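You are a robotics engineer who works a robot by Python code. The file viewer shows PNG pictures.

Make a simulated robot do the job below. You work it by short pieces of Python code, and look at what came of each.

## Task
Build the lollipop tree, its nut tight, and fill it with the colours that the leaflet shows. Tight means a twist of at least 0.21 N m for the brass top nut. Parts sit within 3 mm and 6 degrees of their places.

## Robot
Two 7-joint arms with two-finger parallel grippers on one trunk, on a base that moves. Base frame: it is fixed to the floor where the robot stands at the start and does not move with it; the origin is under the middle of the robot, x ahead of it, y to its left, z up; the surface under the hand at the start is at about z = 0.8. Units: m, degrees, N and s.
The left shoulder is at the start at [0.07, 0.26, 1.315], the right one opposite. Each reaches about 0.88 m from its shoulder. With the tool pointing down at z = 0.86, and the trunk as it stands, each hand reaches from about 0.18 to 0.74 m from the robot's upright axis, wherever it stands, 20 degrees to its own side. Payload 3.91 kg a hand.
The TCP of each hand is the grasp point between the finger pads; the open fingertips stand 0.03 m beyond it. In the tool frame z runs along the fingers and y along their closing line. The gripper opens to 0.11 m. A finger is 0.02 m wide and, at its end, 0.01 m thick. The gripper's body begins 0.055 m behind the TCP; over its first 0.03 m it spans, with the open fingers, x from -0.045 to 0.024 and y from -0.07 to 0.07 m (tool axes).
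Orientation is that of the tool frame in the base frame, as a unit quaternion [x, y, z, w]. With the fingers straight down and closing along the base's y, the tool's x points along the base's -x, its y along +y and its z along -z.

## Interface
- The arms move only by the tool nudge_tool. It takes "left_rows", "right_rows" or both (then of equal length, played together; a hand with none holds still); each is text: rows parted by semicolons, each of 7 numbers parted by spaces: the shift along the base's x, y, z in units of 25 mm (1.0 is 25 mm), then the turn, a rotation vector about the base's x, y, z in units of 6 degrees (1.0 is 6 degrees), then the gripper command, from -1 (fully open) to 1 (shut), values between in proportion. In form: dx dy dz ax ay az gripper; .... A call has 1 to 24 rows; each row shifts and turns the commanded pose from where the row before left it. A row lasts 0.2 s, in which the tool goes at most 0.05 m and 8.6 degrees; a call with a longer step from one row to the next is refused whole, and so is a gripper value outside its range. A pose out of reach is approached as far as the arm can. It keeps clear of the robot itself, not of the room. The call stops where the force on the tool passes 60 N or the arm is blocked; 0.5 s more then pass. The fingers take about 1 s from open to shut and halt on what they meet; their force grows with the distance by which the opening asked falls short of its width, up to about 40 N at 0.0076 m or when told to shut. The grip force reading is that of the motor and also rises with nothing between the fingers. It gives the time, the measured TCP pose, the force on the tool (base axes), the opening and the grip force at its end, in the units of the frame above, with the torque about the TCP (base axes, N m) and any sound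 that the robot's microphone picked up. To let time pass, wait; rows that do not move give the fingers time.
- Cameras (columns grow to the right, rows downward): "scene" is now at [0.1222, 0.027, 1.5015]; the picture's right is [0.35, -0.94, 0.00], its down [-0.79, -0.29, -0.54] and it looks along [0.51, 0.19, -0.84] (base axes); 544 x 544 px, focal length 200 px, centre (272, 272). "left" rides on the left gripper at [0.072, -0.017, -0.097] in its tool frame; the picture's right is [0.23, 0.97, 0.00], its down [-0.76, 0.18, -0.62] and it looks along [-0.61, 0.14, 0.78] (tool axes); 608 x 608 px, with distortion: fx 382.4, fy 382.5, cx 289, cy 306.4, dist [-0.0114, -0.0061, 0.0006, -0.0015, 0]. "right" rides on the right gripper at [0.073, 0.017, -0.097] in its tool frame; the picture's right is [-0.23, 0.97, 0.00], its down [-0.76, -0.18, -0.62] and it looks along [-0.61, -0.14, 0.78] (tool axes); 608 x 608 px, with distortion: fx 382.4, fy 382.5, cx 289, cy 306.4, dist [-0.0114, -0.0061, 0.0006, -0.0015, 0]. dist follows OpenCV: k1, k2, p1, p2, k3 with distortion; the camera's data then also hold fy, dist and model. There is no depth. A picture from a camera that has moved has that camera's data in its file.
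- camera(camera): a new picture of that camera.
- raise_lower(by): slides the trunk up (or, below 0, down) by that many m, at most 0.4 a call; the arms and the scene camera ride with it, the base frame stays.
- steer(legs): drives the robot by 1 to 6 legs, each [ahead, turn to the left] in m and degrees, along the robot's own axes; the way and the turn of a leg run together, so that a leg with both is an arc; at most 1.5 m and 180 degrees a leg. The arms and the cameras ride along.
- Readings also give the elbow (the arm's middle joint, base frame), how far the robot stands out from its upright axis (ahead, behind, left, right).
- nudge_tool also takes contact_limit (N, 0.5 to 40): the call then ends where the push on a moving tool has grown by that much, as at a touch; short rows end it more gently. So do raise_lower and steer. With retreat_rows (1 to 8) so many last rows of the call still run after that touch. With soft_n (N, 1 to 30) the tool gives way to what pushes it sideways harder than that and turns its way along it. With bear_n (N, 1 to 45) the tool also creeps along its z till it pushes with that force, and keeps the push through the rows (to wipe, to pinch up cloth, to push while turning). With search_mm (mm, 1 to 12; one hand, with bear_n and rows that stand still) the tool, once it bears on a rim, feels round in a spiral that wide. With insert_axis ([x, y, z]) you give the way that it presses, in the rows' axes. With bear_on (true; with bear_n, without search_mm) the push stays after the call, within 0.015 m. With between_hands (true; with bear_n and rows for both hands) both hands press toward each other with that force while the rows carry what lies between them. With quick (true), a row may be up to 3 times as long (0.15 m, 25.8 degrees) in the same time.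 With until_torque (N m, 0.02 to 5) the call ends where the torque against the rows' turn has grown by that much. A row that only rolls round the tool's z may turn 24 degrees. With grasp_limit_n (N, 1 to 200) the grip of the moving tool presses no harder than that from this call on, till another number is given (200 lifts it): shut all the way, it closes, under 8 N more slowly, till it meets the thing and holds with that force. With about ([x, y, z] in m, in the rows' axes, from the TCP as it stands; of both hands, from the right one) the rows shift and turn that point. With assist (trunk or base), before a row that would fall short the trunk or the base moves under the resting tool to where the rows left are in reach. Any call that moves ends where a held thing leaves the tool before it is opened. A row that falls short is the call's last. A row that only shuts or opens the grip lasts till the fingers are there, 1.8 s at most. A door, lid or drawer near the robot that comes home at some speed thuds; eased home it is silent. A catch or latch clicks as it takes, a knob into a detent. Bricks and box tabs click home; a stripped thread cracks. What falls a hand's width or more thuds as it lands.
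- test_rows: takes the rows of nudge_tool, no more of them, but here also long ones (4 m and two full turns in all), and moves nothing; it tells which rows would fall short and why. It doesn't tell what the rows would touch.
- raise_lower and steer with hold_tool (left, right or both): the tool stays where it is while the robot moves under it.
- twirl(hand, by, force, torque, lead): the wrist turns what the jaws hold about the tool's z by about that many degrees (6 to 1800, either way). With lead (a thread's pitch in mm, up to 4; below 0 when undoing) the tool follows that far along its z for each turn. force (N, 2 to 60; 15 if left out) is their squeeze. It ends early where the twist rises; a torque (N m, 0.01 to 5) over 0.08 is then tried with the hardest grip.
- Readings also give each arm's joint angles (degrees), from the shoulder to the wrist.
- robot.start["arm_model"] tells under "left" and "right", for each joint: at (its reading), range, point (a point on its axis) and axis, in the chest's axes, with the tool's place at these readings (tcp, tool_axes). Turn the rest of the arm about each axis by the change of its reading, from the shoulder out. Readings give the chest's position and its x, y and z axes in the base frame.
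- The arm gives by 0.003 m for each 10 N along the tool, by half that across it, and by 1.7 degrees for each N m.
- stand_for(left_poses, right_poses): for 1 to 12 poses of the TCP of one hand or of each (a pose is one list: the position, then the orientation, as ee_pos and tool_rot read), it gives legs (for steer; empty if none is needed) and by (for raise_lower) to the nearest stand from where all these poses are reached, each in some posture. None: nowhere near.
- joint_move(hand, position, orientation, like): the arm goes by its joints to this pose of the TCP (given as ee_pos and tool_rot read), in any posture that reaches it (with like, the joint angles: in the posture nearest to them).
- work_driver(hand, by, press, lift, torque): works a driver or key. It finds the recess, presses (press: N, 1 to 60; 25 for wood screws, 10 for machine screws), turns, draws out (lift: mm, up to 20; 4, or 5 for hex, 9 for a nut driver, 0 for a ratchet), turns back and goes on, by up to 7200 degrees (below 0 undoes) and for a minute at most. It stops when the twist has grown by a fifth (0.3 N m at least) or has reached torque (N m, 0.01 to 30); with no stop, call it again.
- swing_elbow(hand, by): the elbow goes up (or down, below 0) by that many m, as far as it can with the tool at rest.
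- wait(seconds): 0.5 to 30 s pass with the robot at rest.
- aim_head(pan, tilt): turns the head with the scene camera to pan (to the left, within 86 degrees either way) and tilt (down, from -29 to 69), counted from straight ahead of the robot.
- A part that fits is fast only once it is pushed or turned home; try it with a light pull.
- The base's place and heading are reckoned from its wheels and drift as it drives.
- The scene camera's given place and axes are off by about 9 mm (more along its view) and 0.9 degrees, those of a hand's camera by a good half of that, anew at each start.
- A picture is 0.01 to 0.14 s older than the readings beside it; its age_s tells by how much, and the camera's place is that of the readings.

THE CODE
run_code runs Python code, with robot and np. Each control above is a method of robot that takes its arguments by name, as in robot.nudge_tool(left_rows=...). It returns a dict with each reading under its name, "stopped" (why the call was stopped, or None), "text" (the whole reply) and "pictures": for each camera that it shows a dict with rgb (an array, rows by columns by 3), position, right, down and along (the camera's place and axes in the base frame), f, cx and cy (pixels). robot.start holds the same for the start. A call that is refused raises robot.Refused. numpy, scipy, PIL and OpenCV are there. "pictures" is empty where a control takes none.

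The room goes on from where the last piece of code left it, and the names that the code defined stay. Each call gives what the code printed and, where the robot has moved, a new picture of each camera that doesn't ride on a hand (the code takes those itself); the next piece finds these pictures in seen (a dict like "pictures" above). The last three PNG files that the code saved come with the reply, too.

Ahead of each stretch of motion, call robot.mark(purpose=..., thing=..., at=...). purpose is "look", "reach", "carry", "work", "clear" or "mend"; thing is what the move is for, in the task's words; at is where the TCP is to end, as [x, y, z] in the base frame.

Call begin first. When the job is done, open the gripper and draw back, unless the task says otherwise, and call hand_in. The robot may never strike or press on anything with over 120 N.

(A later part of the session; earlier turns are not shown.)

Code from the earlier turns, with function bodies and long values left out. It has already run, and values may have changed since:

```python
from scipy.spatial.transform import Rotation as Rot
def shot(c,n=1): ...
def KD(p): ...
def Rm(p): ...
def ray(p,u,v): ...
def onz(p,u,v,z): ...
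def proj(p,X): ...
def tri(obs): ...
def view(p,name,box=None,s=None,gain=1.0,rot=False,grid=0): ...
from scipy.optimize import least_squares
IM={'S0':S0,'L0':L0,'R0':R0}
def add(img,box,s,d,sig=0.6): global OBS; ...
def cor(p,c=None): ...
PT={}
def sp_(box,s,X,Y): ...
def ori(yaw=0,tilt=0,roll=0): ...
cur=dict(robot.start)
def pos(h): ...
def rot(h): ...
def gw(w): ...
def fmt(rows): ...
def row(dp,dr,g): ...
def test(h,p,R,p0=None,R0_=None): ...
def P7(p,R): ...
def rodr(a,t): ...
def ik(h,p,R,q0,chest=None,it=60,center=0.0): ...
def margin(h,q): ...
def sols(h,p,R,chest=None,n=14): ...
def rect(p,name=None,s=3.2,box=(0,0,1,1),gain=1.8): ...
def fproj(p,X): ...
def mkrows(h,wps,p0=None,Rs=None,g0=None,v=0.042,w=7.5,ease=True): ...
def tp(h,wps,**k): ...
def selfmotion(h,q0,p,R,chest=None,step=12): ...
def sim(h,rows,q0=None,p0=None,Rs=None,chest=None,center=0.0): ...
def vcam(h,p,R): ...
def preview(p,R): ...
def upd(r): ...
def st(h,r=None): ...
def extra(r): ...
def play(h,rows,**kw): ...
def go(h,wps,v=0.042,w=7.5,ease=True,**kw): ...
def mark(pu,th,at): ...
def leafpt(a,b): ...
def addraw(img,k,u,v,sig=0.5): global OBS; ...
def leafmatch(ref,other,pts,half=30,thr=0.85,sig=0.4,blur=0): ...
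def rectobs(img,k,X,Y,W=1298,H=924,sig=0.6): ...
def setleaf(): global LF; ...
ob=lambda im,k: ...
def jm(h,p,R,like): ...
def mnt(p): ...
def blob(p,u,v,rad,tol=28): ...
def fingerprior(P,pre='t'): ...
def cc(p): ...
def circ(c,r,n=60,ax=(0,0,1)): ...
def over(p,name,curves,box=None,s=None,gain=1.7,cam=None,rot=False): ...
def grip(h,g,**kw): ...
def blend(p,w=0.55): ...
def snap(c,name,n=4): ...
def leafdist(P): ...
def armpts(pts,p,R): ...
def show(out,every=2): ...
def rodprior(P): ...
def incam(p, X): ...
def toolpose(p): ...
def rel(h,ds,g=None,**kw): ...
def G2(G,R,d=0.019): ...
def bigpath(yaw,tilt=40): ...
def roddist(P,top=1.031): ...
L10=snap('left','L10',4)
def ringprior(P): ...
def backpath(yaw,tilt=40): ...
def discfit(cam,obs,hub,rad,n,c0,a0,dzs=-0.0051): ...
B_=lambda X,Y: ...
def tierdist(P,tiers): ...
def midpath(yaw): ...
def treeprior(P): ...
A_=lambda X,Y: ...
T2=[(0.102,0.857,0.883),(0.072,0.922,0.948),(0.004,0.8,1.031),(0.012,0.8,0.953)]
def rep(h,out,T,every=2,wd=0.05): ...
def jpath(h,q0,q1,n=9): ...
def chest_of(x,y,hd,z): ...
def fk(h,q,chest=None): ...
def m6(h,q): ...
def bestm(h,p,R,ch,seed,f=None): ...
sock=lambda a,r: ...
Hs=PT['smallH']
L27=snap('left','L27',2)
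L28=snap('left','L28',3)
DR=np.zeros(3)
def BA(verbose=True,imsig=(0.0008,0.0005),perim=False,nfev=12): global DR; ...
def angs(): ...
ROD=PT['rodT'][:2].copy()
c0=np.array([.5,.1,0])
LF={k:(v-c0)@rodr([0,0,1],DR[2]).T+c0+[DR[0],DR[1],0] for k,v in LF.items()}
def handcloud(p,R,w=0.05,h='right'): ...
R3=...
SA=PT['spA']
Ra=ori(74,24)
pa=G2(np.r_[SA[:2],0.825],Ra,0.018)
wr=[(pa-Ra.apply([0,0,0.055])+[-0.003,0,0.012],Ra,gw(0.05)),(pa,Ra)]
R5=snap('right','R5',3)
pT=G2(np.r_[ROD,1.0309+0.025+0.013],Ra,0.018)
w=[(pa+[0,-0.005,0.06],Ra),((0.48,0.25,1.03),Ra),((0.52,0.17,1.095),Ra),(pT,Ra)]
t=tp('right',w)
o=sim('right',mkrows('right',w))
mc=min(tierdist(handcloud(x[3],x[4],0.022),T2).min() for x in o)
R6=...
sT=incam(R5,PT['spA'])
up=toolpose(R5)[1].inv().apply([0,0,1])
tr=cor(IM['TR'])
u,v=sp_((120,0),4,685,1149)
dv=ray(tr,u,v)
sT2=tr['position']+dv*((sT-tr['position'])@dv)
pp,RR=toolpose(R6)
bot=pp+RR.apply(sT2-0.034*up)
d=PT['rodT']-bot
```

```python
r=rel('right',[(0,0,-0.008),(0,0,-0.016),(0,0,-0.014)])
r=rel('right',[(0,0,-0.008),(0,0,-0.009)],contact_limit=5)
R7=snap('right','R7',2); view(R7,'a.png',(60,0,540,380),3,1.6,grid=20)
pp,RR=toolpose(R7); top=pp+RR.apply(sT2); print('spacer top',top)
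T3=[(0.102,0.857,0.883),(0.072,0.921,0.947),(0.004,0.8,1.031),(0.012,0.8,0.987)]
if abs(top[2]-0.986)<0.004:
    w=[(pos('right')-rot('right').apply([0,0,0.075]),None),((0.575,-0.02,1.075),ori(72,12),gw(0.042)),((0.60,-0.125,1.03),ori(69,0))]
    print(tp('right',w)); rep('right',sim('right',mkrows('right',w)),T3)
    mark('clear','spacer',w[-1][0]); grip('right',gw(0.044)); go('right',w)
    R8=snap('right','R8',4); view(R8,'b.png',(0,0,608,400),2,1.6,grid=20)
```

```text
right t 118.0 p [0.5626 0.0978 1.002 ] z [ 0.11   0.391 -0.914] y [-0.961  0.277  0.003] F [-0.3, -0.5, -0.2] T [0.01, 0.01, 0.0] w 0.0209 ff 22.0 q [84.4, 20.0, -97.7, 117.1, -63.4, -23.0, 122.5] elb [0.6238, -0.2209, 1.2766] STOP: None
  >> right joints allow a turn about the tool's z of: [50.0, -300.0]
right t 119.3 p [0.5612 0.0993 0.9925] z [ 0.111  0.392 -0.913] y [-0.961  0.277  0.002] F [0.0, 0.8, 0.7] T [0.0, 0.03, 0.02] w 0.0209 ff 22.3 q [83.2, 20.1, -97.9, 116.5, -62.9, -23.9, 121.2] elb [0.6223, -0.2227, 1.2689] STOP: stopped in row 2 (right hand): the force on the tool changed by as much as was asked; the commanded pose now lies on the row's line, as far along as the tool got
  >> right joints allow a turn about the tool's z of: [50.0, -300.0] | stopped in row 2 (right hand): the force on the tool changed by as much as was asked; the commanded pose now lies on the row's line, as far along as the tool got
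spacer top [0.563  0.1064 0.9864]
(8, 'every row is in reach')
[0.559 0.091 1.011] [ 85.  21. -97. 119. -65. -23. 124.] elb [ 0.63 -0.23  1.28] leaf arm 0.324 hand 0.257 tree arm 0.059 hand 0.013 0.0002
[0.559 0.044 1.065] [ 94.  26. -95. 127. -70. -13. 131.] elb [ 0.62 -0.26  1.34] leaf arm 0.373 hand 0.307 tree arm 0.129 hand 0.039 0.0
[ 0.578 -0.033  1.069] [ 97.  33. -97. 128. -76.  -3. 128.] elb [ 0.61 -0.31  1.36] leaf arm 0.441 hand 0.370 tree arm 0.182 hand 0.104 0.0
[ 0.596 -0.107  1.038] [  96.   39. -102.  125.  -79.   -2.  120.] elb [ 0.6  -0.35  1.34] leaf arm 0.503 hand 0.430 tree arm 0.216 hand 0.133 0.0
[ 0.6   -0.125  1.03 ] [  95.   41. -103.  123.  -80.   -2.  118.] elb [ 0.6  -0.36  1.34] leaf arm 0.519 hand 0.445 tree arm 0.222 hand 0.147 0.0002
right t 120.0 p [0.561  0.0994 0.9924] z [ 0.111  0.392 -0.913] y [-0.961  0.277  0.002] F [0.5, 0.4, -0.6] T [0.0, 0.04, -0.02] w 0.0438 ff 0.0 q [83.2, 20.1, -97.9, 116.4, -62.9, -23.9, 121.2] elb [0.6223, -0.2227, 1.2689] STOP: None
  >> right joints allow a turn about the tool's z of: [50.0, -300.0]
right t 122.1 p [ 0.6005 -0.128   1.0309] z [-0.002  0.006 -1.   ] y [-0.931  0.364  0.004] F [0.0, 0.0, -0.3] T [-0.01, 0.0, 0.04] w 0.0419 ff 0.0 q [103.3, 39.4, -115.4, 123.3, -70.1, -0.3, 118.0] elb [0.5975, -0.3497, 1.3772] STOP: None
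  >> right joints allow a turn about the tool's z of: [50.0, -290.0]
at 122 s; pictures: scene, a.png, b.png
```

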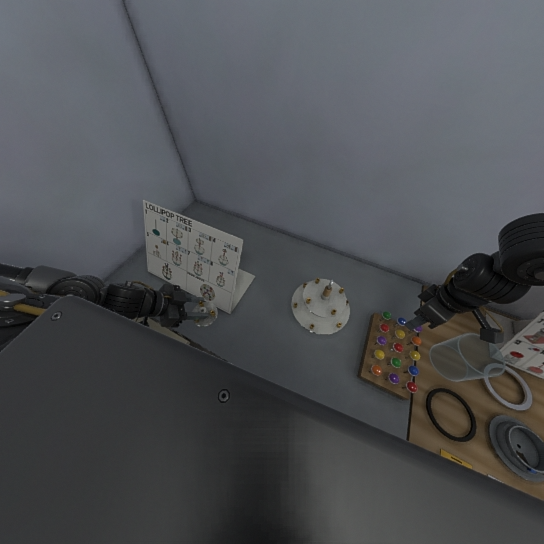

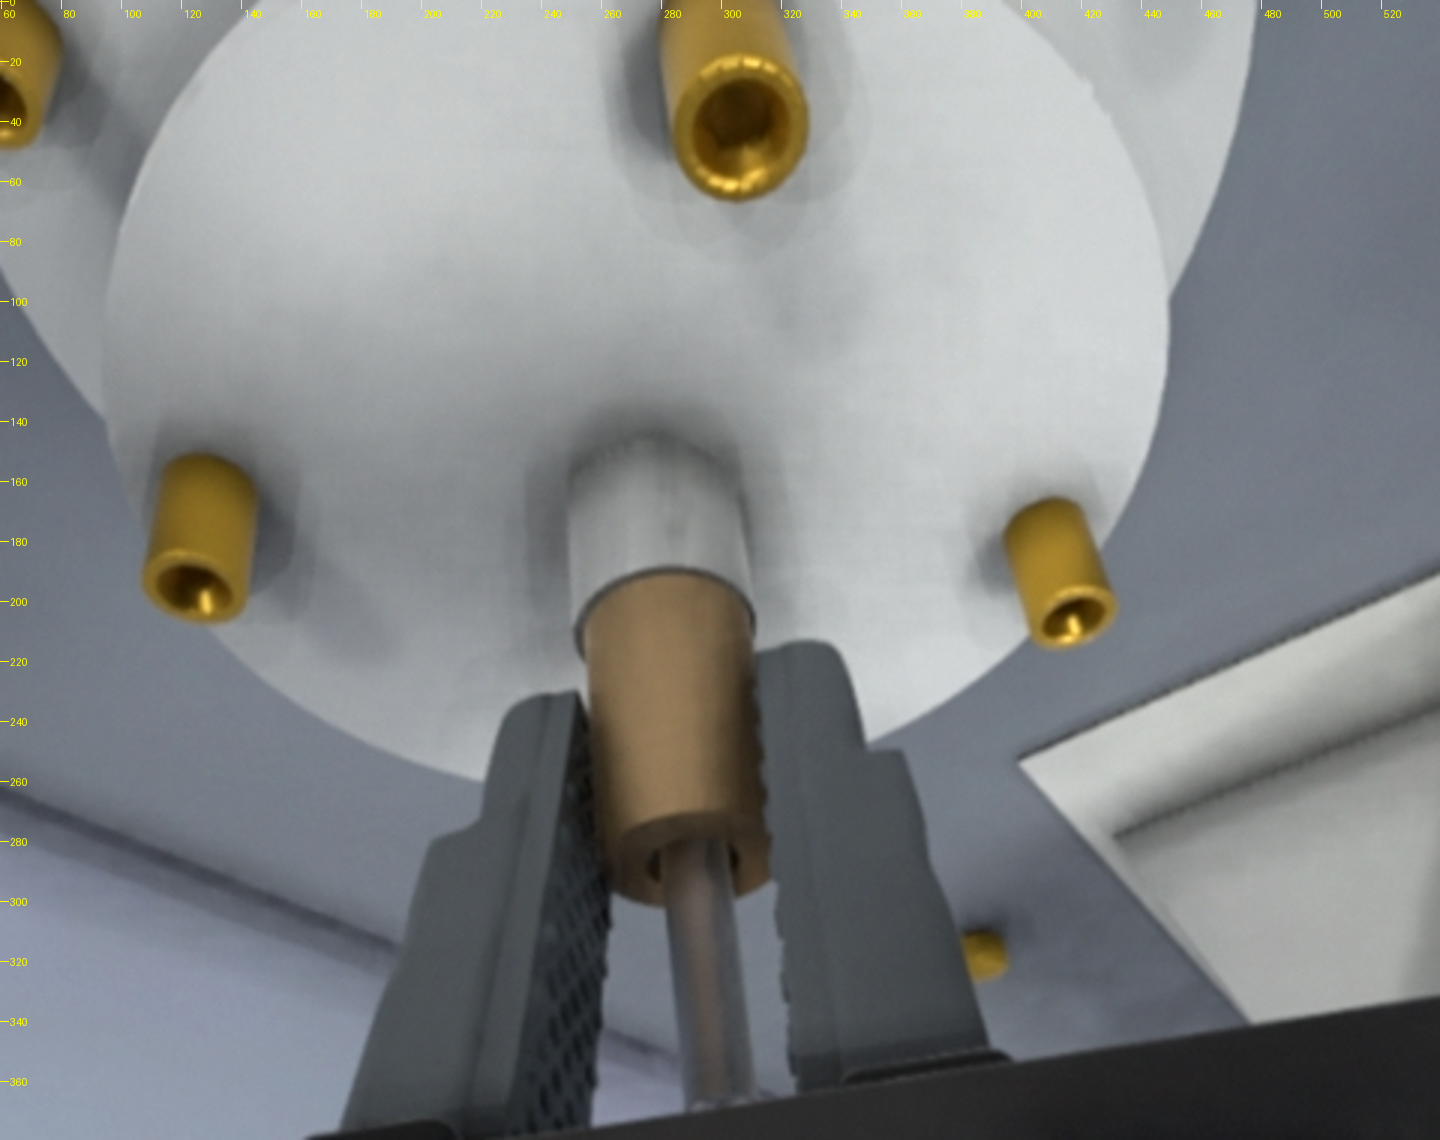

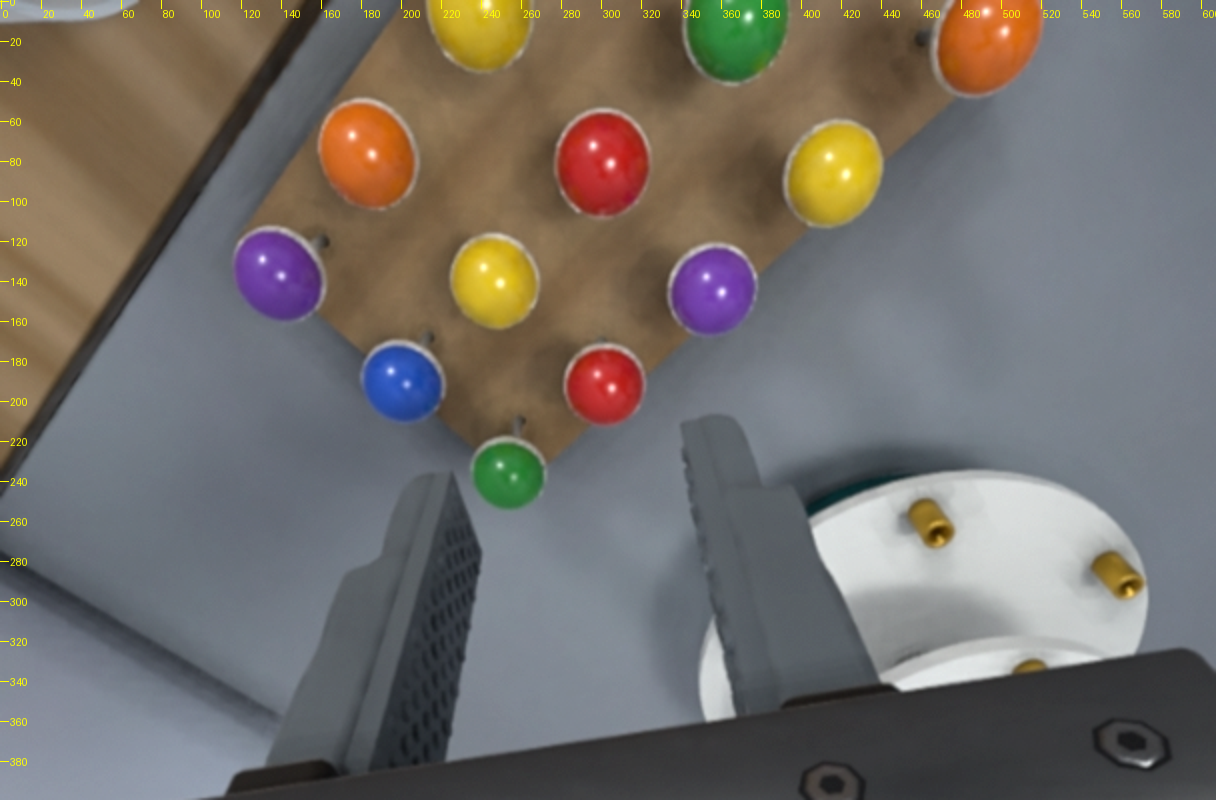

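```python
add('R7',(60,0),3,{'M2':(741,128),'M3':(194,588),'M1':(1072,617),'foot':(1017,761)},0.5)
add('R8',(0,0),2,{'l32':(368,153),'l21':(602,163),'l10':(833,173),'l42':(280,273),'l31':(495,281),'l20':(712,289),'l41':(403,381),'l30':(604,384),'l40':(509,472),'B4':(938,534),'B3':(1127,586)},0.6)
A_=lambda X,Y:sp_((130,100),4,X,Y)
def discfit2(cam,obs,hub,rad,n,c0,a0,up=None,dzs=-0.0051,ts=0.01):
    def model(x):
        Rr=Rot.from_rotvec([x[3],x[4],0]); pts=[x[:3]+Rr.apply([rad*np.cos(x[5]+2*np.pi*i/n),rad*np.sin(x[5]+2*np.pi*i/n),dzs]) for i in obs]
        return np.array(pts+[x[:3]]),Rr
    uv=np.array(list(obs.values())+[hub])
    s=least_squares(lambda x:np.r_[(fproj(cam,model(x)[0])-uv).ravel()/0.3,x[3:5]/ts],np.r_[c0,0,0,np.radians(a0)],x_scale=0.001)
    print('hub top',s.x[:3],'tilt',np.degrees(s.x[3:5]).round(2),'angle',np.degrees(s.x[5]).round(2),'res',s.fun.round(1))
    return s.x[:3],model(s.x)[1].apply([0,0,1]),np.degrees(s.x[5])
print('L27'); h27,_,_=discfit2(cc(L27),{0:A_(889,707),1:A_(460,521),2:A_(432,688)},A_(586,698),0.0296,3,Hs,44.6); print(incam(L27,h27),incam(L27,(Hs-c0-[DR[0],DR[1],0])@rodr([0,0,1],DR[2])+c0))
h28,ax28,a28=discfit2(cc(L28),{0:A_(895,705),1:A_(471,518)},A_(597,696),0.0296,3,pos('left')+[-0.01,-0.07,-0.01],44.6)
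hS=incam(L28,h28); R28=toolpose(L28)[1]; upS=R28.inv().apply(ax28); s0dir=R28.inv().apply([np.cos(np.radians(a28)),np.sin(np.radians(a28)),0]); print(hS,upS,s0dir)
Rt=Rot.align_vectors([[0,0,1],[np.cos(np.radians(39.3)),np.sin(np.radians(39.3)),0]],[upS,s0dir],weights=[10,1])[0]; print(Rt.as_matrix().round(3))
pT=np.r_[ROD,1.031+0.029+0.014]-Rt.apply(hS)
w=[((0.36,0.31,0.935),ori(-38,40)),((0.44,0.225,1.0),ori(-48,40)),((0.51,0.16,1.08),Rt),(pT,Rt)]
print(tp('left',w)); rep('left',sim('left',mkrows('left',w+[(pT-[0,0,0.058],Rt)])),T3,1)
```

```text
L27
hub top [0.2993 0.2935 0.8295] tilt [-0.    0.35] angle 44.49 res [-0.7 -0.  -0.4 -0.5 -0.2 -0.4  1.4  1.  -0.   0.6]
[-0.0022 -0.0129  0.0148] [-0.0033 -0.0122  0.0158]
hub top [0.2742 0.3114 0.9402] tilt [0.01 0.22] angle 44.97 res [-0.1  0.1 -0.  -0.1  0.2  0.1  0.   0.4]
[-0.0027 -0.0119  0.0163] [-0.6455 -0.0058 -0.7637] [-0.0017  1.     -0.0094]
[[-0.484  0.777  0.403]
 [ 0.591  0.63  -0.504]
 [-0.646 -0.006 -0.764]]
(12, 'every row is in reach')
[0.301 0.386 0.948] [  47.   86. -109.  142.    2.  -28.   50.] elb [0.04 0.65 1.27] leaf arm 0.177 hand 0.075 tree arm 0.346 hand 0.252 0.0
[0.326 0.354 0.942] [  49.   78. -107.  142.   -1.  -33.   54.] elb [0.09 0.65 1.24] leaf arm 0.156 hand 0.055 tree arm 0.307 hand 0.213 0.0
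[0.351 0.321 0.937] [  52.   70. -107.  141.   -6.  -38.   58.] elb [0.13 0.65 1.21] leaf arm 0.134 hand 0.045 tree arm 0.267 hand 0.174 0.0
[0.377 0.292 0.948] [  58.   64. -106.  141.  -15.  -41.   68.] elb [0.18 0.64 1.21] leaf arm 0.127 hand 0.058 tree arm 0.239 hand 0.143 0.0
[0.402 0.266 0.969] [  67.   56. -107.  141.  -24.  -42.   80.] elb [0.24 0.63 1.22] leaf arm 0.130 hand 0.057 tree arm 0.214 hand 0.121 0.0
[0.427 0.239 0.989] [  74.   49. -108.  141.  -31.  -40.   91.] elb [0.29 0.61 1.24] leaf arm 0.139 hand 0.065 tree arm 0.190 hand 0.097 0.0
[0.451 0.215 1.012] [  81.   42. -108.  139.  -36.  -37.  100.] elb [0.33 0.59 1.26] leaf arm 0.154 hand 0.081 tree arm 0.176 hand 0.076 0.0
[0.474 0.193 1.039] [  87.   37. -107.  138.  -40.  -34.  109.] elb [0.37 0.56 1.29] leaf arm 0.170 hand 0.089 tree arm 0.175 hand 0.075 0.0
[0.498 0.171 1.066] [  92.   32. -105.  135.  -42.  -29.  114.] elb [0.39 0.54 1.32] leaf arm 0.188 hand 0.099 tree arm 0.160 hand 0.066 0.0
[0.526 0.149 1.081] [  95.   27. -104.  130.  -43.  -25.  116.] elb [0.41 0.52 1.34] leaf arm 0.208 hand 0.110 tree arm 0.143 hand 0.048 0.0
[0.56  0.125 1.084] [  95.   22. -103.  122.  -42.  -22.  115.] elb [0.43 0.49 1.34] leaf arm 0.227 hand 0.125 tree arm 0.122 hand 0.027 0.0
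[0.564 0.123 1.047] [  90.   22. -104.  119.  -39.  -25.  110.] elb [0.43 0.49 1.31] leaf arm 0.209 hand 0.118 tree arm 0.089 hand 0.009 0.0
[0.564 0.123 1.027] [  87.   22. -105.  118.  -37.  -26.  106.] elb [0.43 0.49 1.29] leaf arm 0.193 hand 0.116 tree arm 0.074 hand 0.009 0.0
at 122 s; pictures: scene
```

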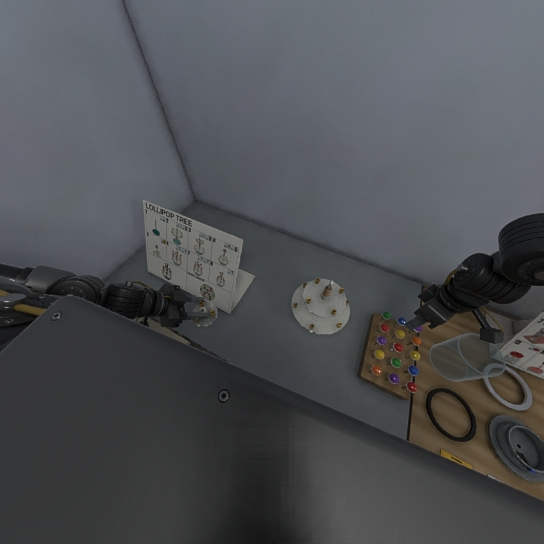

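```python
w=[((0.36,0.30,0.935),ori(-38,40)),((0.44,0.22,1.0),ori(-48,40)),((0.51,0.16,1.092),Rt),(pT,Rt)]
t=tp('left',w); print(t)
if 'every' in t[1]:
    mark('carry','top tier',pT-[0,0,0.058]); go('left',w,v=0.038)
    L30=snap('left','L30',4); view(L30,'a.png',(100,0,500,320),4,1.7,grid=10)
```

```text
(12, 'every row is in reach')
left t 125.3 p [0.5656 0.1225 1.0853] z [ 0.403 -0.507 -0.762] y [ 0.778  0.628 -0.005] F [-0.4, -0.1, -0.9] T [0.02, 0.03, -0.02] w 0.0466 ff 23.2 q [96.0, 21.6, -104.3, 121.2, -40.7, -21.2, 115.1] elb [0.4324, 0.4873, 1.3458] STOP: None
  >> left joints allow a turn about the tool's z of: [290.0, -60.0]
at 125 s; pictures: scene, a.png
```

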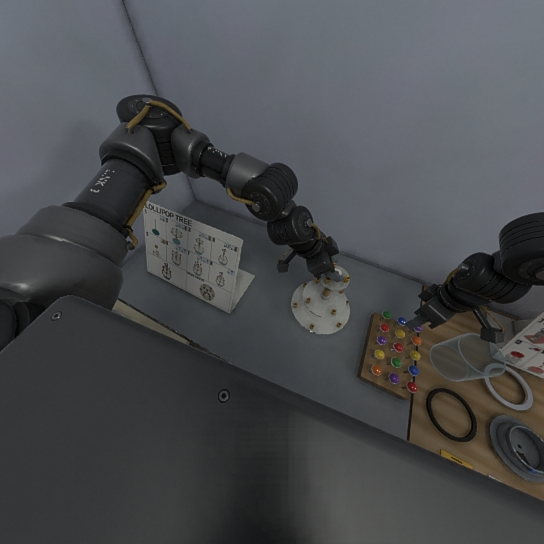

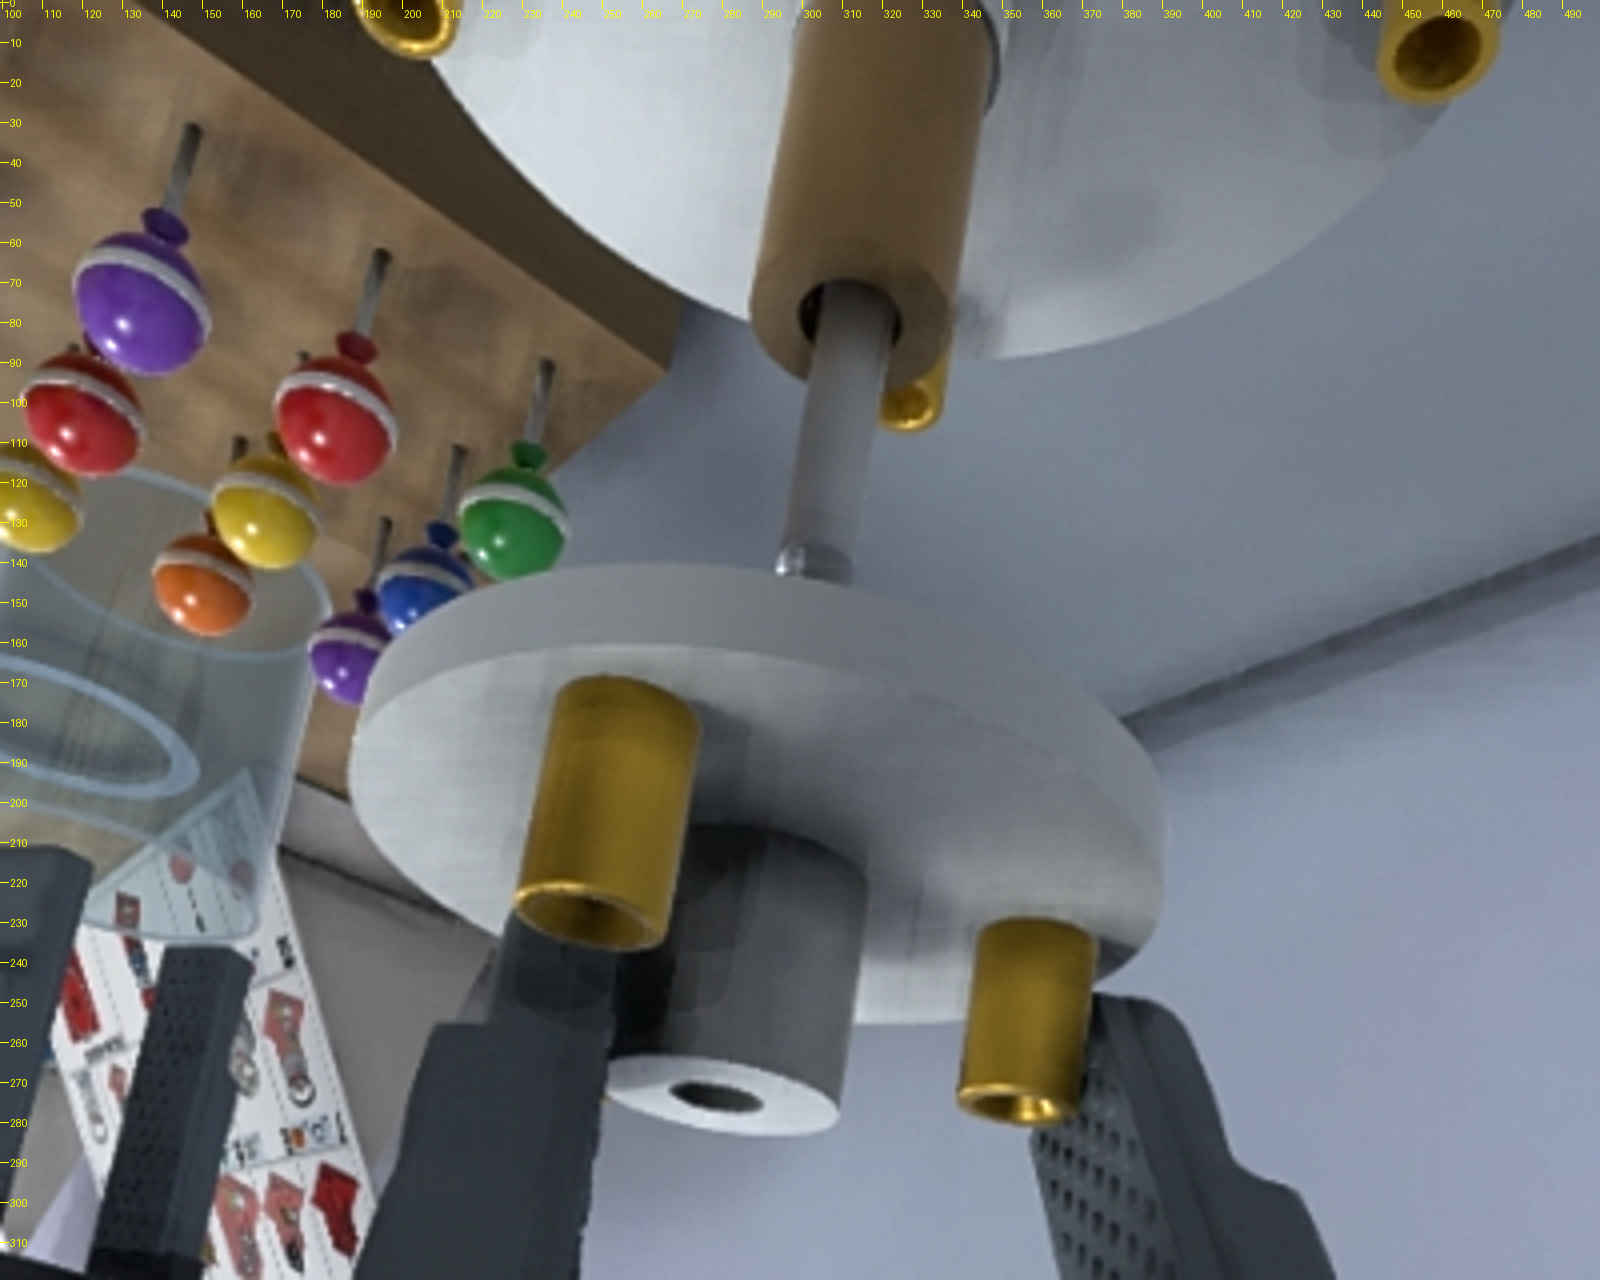

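```python
add('L30',(100,0),4,{'M0':(1439,52),'M3':(909,405),'rodX3':(850,319),'rodX4':(815,568),'blkFL':(669,371)},0.5)
add('L30',(100,0),4,{'l20':(142,302),'l21':(83,414),'l30':(336,419),'l31':(266,512),'l40':(513,526),'l32':(203,584)},0.7)
PT['rodX3']=np.r_[ROD,0.986]; PT['rodX4']=np.r_[ROD,1.015]
BA(['rodT','rodX3'],perim=True); angs()
A_=lambda X,Y:sp_((100,0),4,X,Y)
hubT,ax,ang=discfit2(cc(L30),{0:A_(1017,1104),1:A_(591,917)},A_(717,1097),0.0296,3,np.r_[ROD,1.074],39.3)
pp,RR=toolpose(L30); print(incam(L30,hubT),hS); bot=pp+RR.apply(0.5*(hS+incam(L30,hubT))-0.029*upS); d=PT['rodT']-bot; print(d)
if np.hypot(*d[:2])<0.004:
    r=rel('left',[(d[0],d[1],-0.004),(0,0,-0.007),(0,0,-0.016),(0,0,-0.018),(0,0,-0.01),(0,0,-0.009)],contact_limit=6)
    L31=snap('left','L31',3); view(L31,'a.png',(60,0,560,380),3,1.7,grid=20); pp,RR=toolpose(L31); print('hub top',pp+RR.apply(hS))
```

```text
scene [ 1.24 -0.07 -0.61] [  1.1  -3.  -12.5] sd [0.13 0.12 0.07] [1.7 1.8 0.9]
left [-0.65 -0.23  0.02] [ -7.5  -1.9 -12.7] sd [0.05 0.05 0.04] [0.3 0.5 0.4]
right [ 0.28  0.06 -0.23] [ 1.   3.7 -1.6] sd [0.07 0.07 0.06] [0.4 0.5 0.5]
drift [0.1 0.8] 0.08 rms 0.26 [('L30', 'M3', array([-1.1, -0.8])), ('L6', 'm1', array([1.2, 0.7])), ('R0', 'blkFL', array([1.5, 0.5])), ('R0', 'rodB', array([-1.1, -0.9])), ('R3', 'fcBR', array([-0.4, -1.4])), ('R3', 'nutT', array([-0.3,  2.3]))]
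L29 own [-0.1  0.6 -0.7] [-0.    0.03 -0.03]
L30 own [-0.6  0.  -0.4] [ 0.01 -0.02 -0.03]
R2 own [ 0.5 -0.1 -0.2] [ 0.02 -0.02  0.03]
R3 own [ 0.1 -0.1  0. ] [ 0.   -0.01 -0.02]
R4 own [0.1 0.2 0.2] [-0.01  0.    0.  ]
R5 own [-0.6 -0.1 -0.6] [0.01 0.01 0.  ]
R6 own [ 0.9 -0.4  0.2] [-0.   -0.01  0.  ]
R7 own [-0.2 -0.3  0.2] [-0.01  0.01 -0.  ]
R8 own [-0.3  0.   0. ] [ 0.    0.03 -0.  ]
S3 own [0.4 0.1 0.2] [ 0.03  0.01 -0.01]
rodT [0.5632 0.106  1.031 ] [0.4 0.4 0.6]
rodX3 [0.563  0.1058 0.9864] [0.4 0.4 0.7]
{'B0': 9.5, 'B2': 129.4, 'B3': 189.6, 'B4': 249.8, 'B5': 309.5, 'M0': 53.9, 'M1': 144.2, 'M2': 234.2, 'M3': 324.1}
hub top [0.5619 0.106  1.0749] tilt [-0.3   0.17] angle 38.67 res [ 0.   0.3 -0.1  0.1  0.  -0.4 -0.5  0.3]
[-0.0018 -0.0121  0.015 ] [-0.0027 -0.0119  0.0163]
[ 0.0007  0.0006 -0.0146]
left t 128.5 p [0.566  0.1234 1.0264] z [ 0.402 -0.508 -0.762] y [ 0.779  0.627 -0.007] F [0.4, 0.6, 0.6] T [0.0, 0.04, -0.05] w 0.0466 ff 23.7 q [87.7, 22.0, -106.1, 117.7, -36.6, -25.4, 106.3] elb [0.4273, 0.4881, 1.2945] STOP: stopped in row 6 (left hand): the force on the tool changed by as much as was asked; the commanded pose now lies on the row's line, as far along as the tool got
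  >> left joints allow a turn about the tool's z of: [290.0, -70.0] | stopped in row 6 (left hand): the force on the tool changed by as much as was asked; the commanded pose now lies on the row's line, as far along as the tool got
hub top [0.5641 0.1066 1.0165]
at 128 s; pictures: scene, a.png
```

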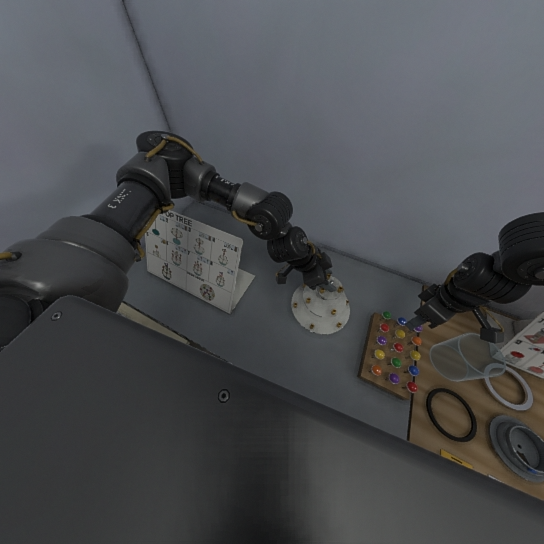

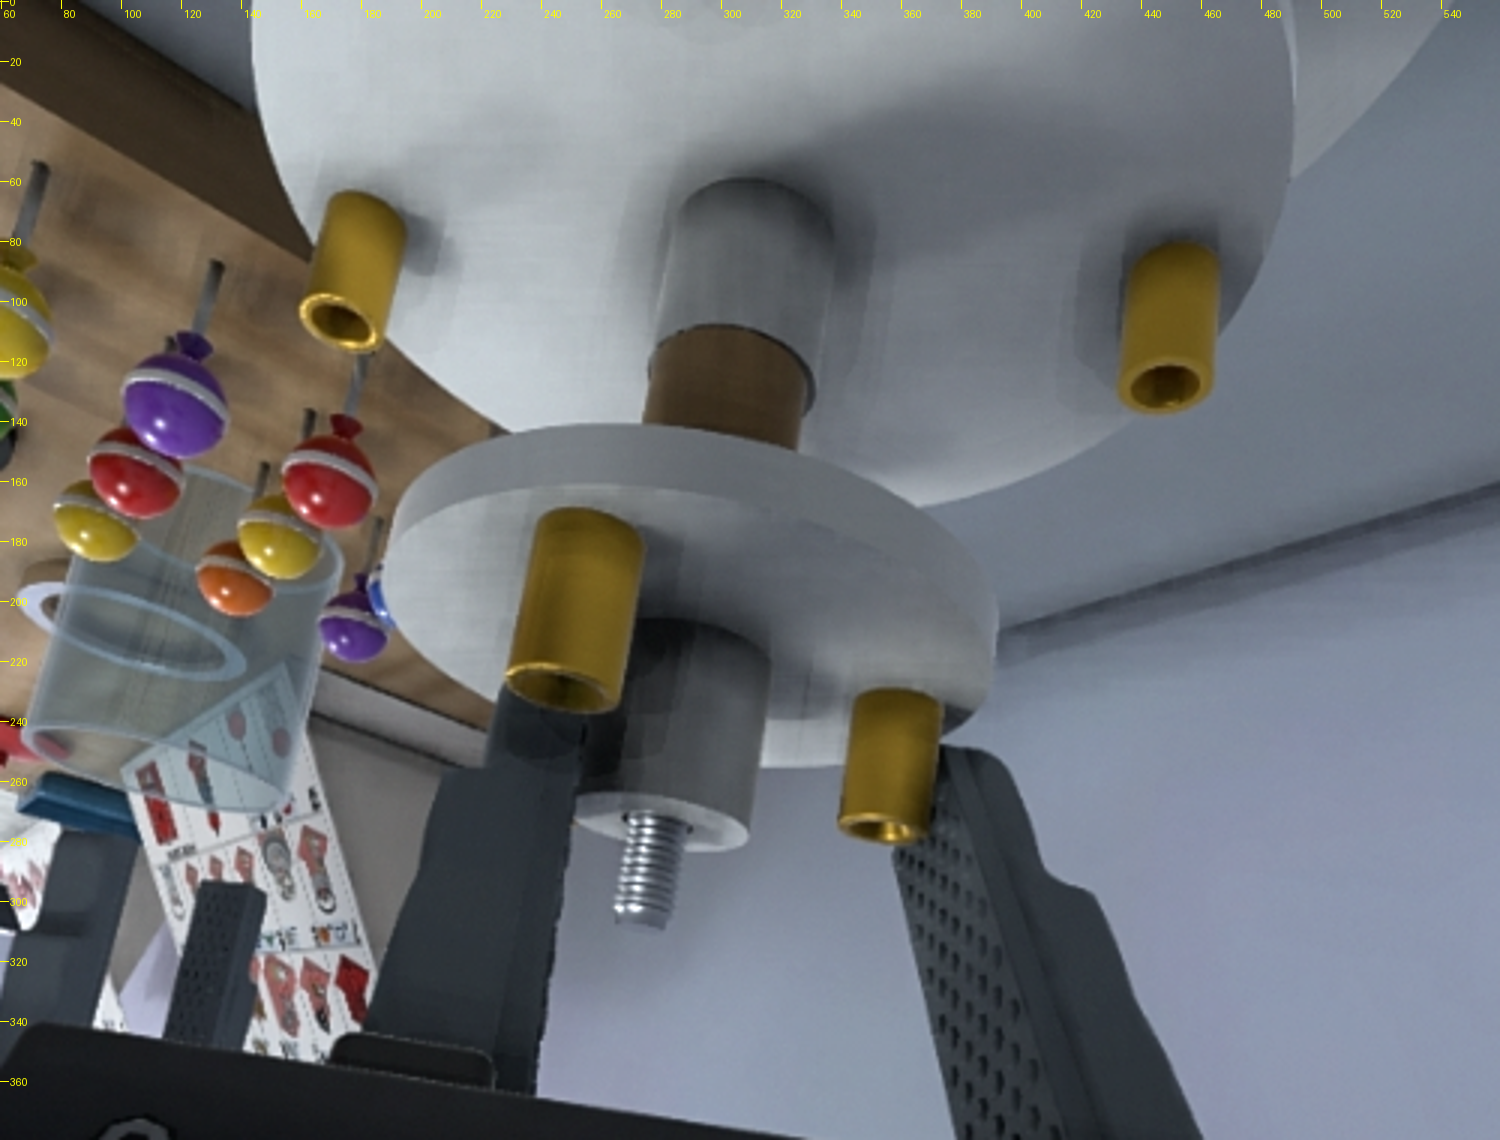

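```python
g=L31['rgb'].astype(float).mean(2); prof=np.array([g[v,int(round(277-(v-272)*0.12))-3:int(round(277-(v-272)*0.12))+4].mean() for v in range(271,304)]); prof-=prof.mean()
F=np.abs(np.fft.rfft(prof*np.hanning(len(prof)),1024)); f=np.fft.rfftfreq(1024); k=np.argmax(F*(f>0.12)); per=1/f[k]
uv=fproj(cc(L31),np.array([np.r_[ROD-[-.0025,.003],1.02],np.r_[ROD+[-.0025,.003],1.02],np.r_[ROD+[-.0025,.003],1.021]])); print('pitch mm',per/(uv[2,1]-uv[1,1]))
rb,e=tri([(cc(R3),633/2-.5,484/2-.5),(cc(R6),*sp_((120,0),4,1170,897)),(cc(R7),*sp_((60,0),3,1113,836))]); print('rib base',rb,e,'foot',PT['foot'])
ln=np.linspace(rb,rb+[0,0,0.25],40); rb2=onz(cc(L10),1115/2,648/2,0.803); print('far rib base',rb2)
over(R3,'a.png',[ln,np.linspace(LF['TR'],LF['BR'],40)],(240,180,460,380),5); over(L10,'b.png',[np.linspace(rb2,rb2+[0,0,0.2],40)],(480,200,608,450),5); over(R7,'c.png',[ln],(360,180,608,380),4)
```

```text
pitch mm 1.2596108009924143
rib base [0.5284 0.4794 0.8011] [array([-0.1, -0.1]), array([0. , 0.3]), array([ 0.1, -0.3])] foot [0.5519 0.3958 0.802 ]
far rib base [0.489  0.7241 0.803 ]
at 128 s; pictures: a.png, b.png, c.png
```

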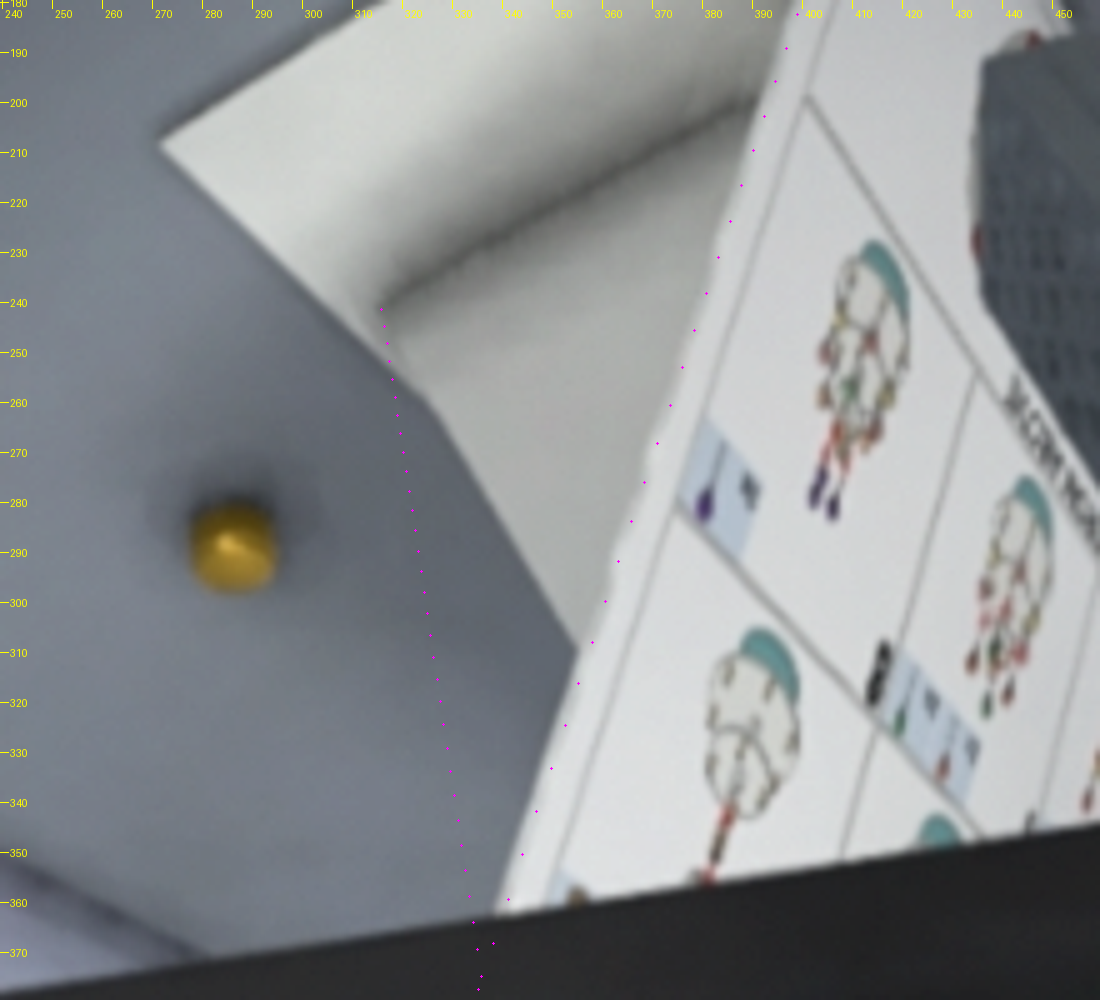

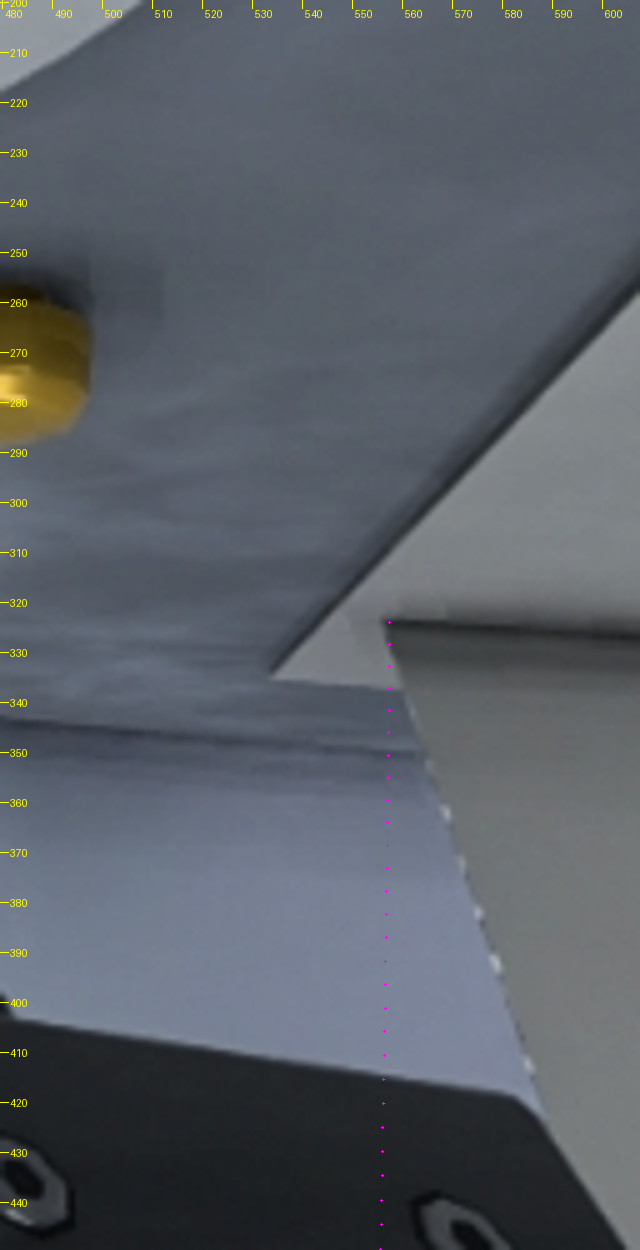

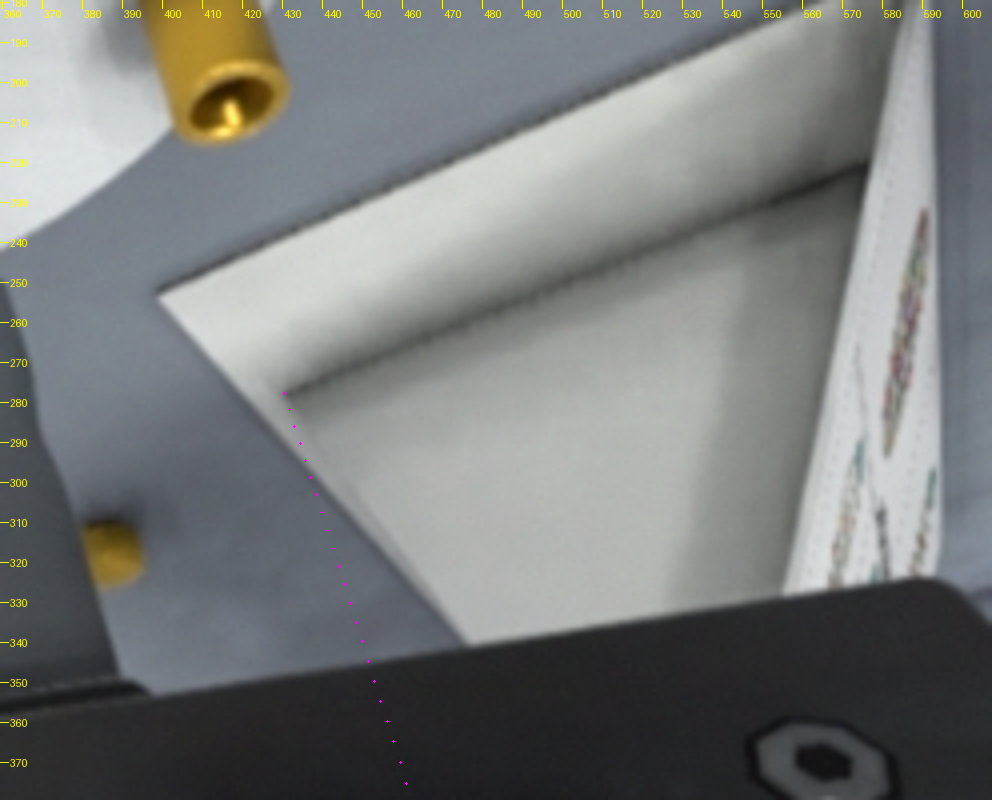

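```python
N=PT['nutT']; T4=[(0.102,0.857,0.883),(0.072,0.921,0.947),(0.004,0.8,1.031),(0.012,0.8,1.017),(0.042,0.986,1.011)]
def rep(h,out,T,every=2,wd=0.05):
    for i,(q,e,pts,p,R) in enumerate(out):
        if i%every and i!=len(out)-1: continue
        A,Hn=armpts(pts,p,R); HC=handcloud(p,R,wd,h); print(p.round(3),q.round(0),'elb',pts[3].round(2),'leaf arm %.3f hand %.3f tree arm %.3f hand %.3f'%(leafdist(A).min(),leafdist(HC).min(),tierdist(A,T).min(),tierdist(HC,T).min()),round(e,4))
for yaw in (-81,):
    Rn=ori(yaw,0); pn=np.r_[N[:2],0.8345]
    wn=[(pos('left')-rot('left').apply([0,0,0.06]),None),((0.60,0.27,1.12),ori(-62,20),gw(0.05)),((0.635,0.43,1.10),ori(-75,3)),((0.625,0.53,1.02),Rn),(pn+[0.004,0,0.075],Rn),(pn,Rn)]
    print(tp('left',wn)); o=sim('left',mkrows('left',wn)); rep('left',o,T4,1)
    for q,pts in selfmotion('left',o[-1][0],pn,Rn,step=10): print(q.round(0),pts[3].round(2),leafdist(armpts(pts,pn,Rn)[0]).min().round(3))
```

```text
(18, 'every row is in reach')
[0.558 0.134 1.042] [  90.   24. -106.  121.  -38.  -25.  108.] elb [0.42 0.5  1.3 ] leaf arm 0.197 hand 0.136 tree arm 0.089 hand 0.001 0.0001
[0.542 0.154 1.072] [  94.   28. -105.  126.  -40.  -23.  112.] elb [0.41 0.52 1.33] leaf arm 0.197 hand 0.128 tree arm 0.127 hand 0.032 0.0
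[0.559 0.187 1.086] [  99.   29. -105.  121.  -44.  -11.  109.] elb [0.4  0.53 1.36] leaf arm 0.184 hand 0.098 tree arm 0.152 hand 0.048 0.0
[0.575 0.221 1.1  ] [ 103.   30. -106.  115.  -49.   -1.  103.] elb [0.39 0.53 1.38] leaf arm 0.173 hand 0.085 tree arm 0.181 hand 0.076 0.0
[0.592 0.254 1.114] [ 107.   29. -108.  108.  -53.    9.   97.] elb [0.39 0.52 1.41] leaf arm 0.170 hand 0.091 tree arm 0.212 hand 0.107 0.0
[0.605 0.291 1.117] [ 109.   28. -111.  102.  -57.   15.   88.] elb [0.39 0.52 1.42] leaf arm 0.164 hand 0.100 tree arm 0.239 hand 0.138 0.0
[0.613 0.329 1.113] [ 110.   28. -115.   96.  -59.   19.   79.] elb [0.39 0.52 1.42] leaf arm 0.156 hand 0.097 tree arm 0.263 hand 0.171 0.0
[0.621 0.368 1.108] [ 111.   27. -119.   90.  -62.   22.   70.] elb [0.39 0.51 1.43] leaf arm 0.155 hand 0.081 tree arm 0.289 hand 0.208 0.0
[0.63  0.407 1.103] [ 112.   25. -124.   83.  -63.   25.   60.] elb [0.4  0.5  1.43] leaf arm 0.162 hand 0.085 tree arm 0.317 hand 0.245 0.0
[0.634 0.442 1.09 ] [ 111.   25. -128.   78.  -63.   26.   53.] elb [0.4  0.5  1.42] leaf arm 0.162 hand 0.091 tree arm 0.340 hand 0.273 0.0
[0.631 0.474 1.065] [ 109.   26. -131.   75.  -61.   25.   47.] elb [0.4  0.51 1.41] leaf arm 0.150 hand 0.082 tree arm 0.356 hand 0.291 0.0
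[0.628 0.505 1.04 ] [ 107.   27. -133.   72.  -59.   25.   42.] elb [0.4  0.52 1.39] leaf arm 0.142 hand 0.071 tree arm 0.371 hand 0.309 0.0
[0.624 0.531 1.013] [ 104.   27. -136.   68.  -57.   25.   37.] elb [0.4  0.52 1.38] leaf arm 0.137 hand 0.065 tree arm 0.383 hand 0.321 0.0
[0.619 0.535 0.973] [  99.   28. -136.   67.  -54.   23.   37.] elb [0.4  0.52 1.35] leaf arm 0.132 hand 0.062 tree arm 0.368 hand 0.309 0.0
[0.615 0.539 0.934] [  95.   27. -136.   64.  -50.   22.   37.] elb [0.4  0.52 1.32] leaf arm 0.128 hand 0.061 tree arm 0.356 hand 0.296 0.0
[0.611 0.542 0.894] [  90.   26. -137.   60.  -47.   21.   36.] elb [0.41 0.52 1.29] leaf arm 0.124 hand 0.077 tree arm 0.347 hand 0.287 0.0
[0.609 0.542 0.854] [  85.   25. -137.   55.  -44.   22.   35.] elb [0.41 0.51 1.26] leaf arm 0.107 hand 0.095 tree arm 0.339 hand 0.281 0.0
[0.608 0.542 0.835] [  82.   23. -138.   51.  -43.   22.   35.] elb [0.41 0.5  1.24] leaf arm 0.090 hand 0.104 tree arm 0.338 hand 0.280 0.0002
[  46.    2.   10.   41.   62.  -84. -166.] [0.39 0.38 1.08] 0.015
[  44.    3.    7.   44.   57.  -87. -160.] [0.38 0.38 1.07] 0.012
[  42.    4.    5.   48.   51.  -90. -154.] [0.37 0.38 1.06] 0.008
[  41.    5.    4.   50.   45.  -92. -147.] [0.36 0.39 1.05] 0.006
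[  39.    5.    4.   53.   38.  -93. -141.] [0.35 0.39 1.04] 0.008
[  38.    6.    5.   55.   31.  -94. -134.] [0.35 0.39 1.04] 0.01
[  37.    6.    6.   56.   24.  -94. -128.] [0.34 0.39 1.03] 0.013
[  36.    7.    7.   57.   16.  -95. -122.] [0.34 0.39 1.03] 0.015
[  36.    7.    8.   58.    8.  -95. -115.] [0.33 0.4  1.03] 0.013
[  36.    7.   10.   58.    1.  -95. -109.] [0.33 0.4  1.03] 0.011
[  36.    8.   11.   58.   -7.  -95. -103.] [0.33 0.4  1.03] 0.009
[ 36.   8.  13.  58. -14. -95. -97.] [0.33 0.4  1.03] 0.008
[ 37.   8.  14.  57. -22. -94. -90.] [0.33 0.41 1.03] 0.008
[ 37.   9.  15.  55. -29. -94. -84.] [0.33 0.41 1.04] 0.008
[ 38.  10.  15.  53. -37. -93. -78.] [0.34 0.42 1.04] 0.008
[ 39.  11.  15.  51. -44. -92. -71.] [0.34 0.43 1.05] 0.008
[ 40.  12.  14.  48. -50. -90. -65.] [0.34 0.44 1.05] 0.009
[ 42.  14.  12.  45. -56. -88. -58.] [0.34 0.44 1.06] 0.01
[ 44.  15.   9.  42. -61. -85. -52.] [0.35 0.45 1.07] 0.011
[ 45.  17.   5.  39. -65. -81. -47.] [0.35 0.46 1.08] 0.013
[ 47.  18.  -1.  36. -68. -76. -42.] [0.35 0.47 1.09] 0.013
[ 49.  20.  -7.  34. -71. -71. -37.] [0.36 0.48 1.1 ] 0.016
[ 51.  21. -13.  32. -72. -65. -33.] [0.36 0.48 1.11] 0.019
[ 53.  22. -20.  30. -73. -60. -30.] [0.37 0.49 1.12] 0.025
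[ 55.  22. -27.  29. -74. -54. -27.] [0.37 0.49 1.13] 0.032
[ 56.  23. -34.  28. -75. -48. -23.] [0.37 0.49 1.14] 0.04
[ 58.  23. -41.  28. -75. -42. -20.] [0.38 0.49 1.15] 0.047
[ 60.  24. -49.  28. -75. -36. -17.] [0.38 0.49 1.15] 0.053
[ 61.  24. -56.  28. -75. -30. -14.] [0.39 0.49 1.16] 0.059
[ 63.  24. -63.  29. -74. -24. -11.] [0.39 0.49 1.17] 0.064
[ 64.  25. -70.  30. -73. -18.  -7.] [0.39 0.49 1.17] 0.069
[ 66.  25. -77.  32. -72. -13.  -4.] [0.39 0.5  1.18] 0.073
[ 67.  25. -84.  34. -71.  -8.  -0.] [0.39 0.5  1.18] 0.076
[ 69.  25. -91.  36. -69.  -3.   4.] [0.39 0.5  1.19] 0.079
[ 71.  26. -98.  38. -66.   2.   8.] [0.4  0.5  1.19] 0.082
[  73.   26. -105.   40.  -63.    6.   12.] [0.4 0.5 1.2] 0.085
[  74.   26. -112.   43.  -60.   10.   16.] [0.4  0.5  1.21] 0.087
[  76.   25. -118.   45.  -56.   14.   21.] [0.4  0.5  1.22] 0.089
[  78.   25. -125.   47.  -52.   17.   25.] [0.41 0.5  1.23] 0.089
[  80.   24. -131.   49.  -48.   20.   30.] [0.41 0.5  1.23] 0.09
[  82.   23. -138.   51.  -43.   22.   35.] [0.41 0.5  1.24] 0.09
[  83.   22. -144.   53.  -37.   24.   40.] [0.42 0.5  1.25] 0.09
at 128 s; pictures: scene
```

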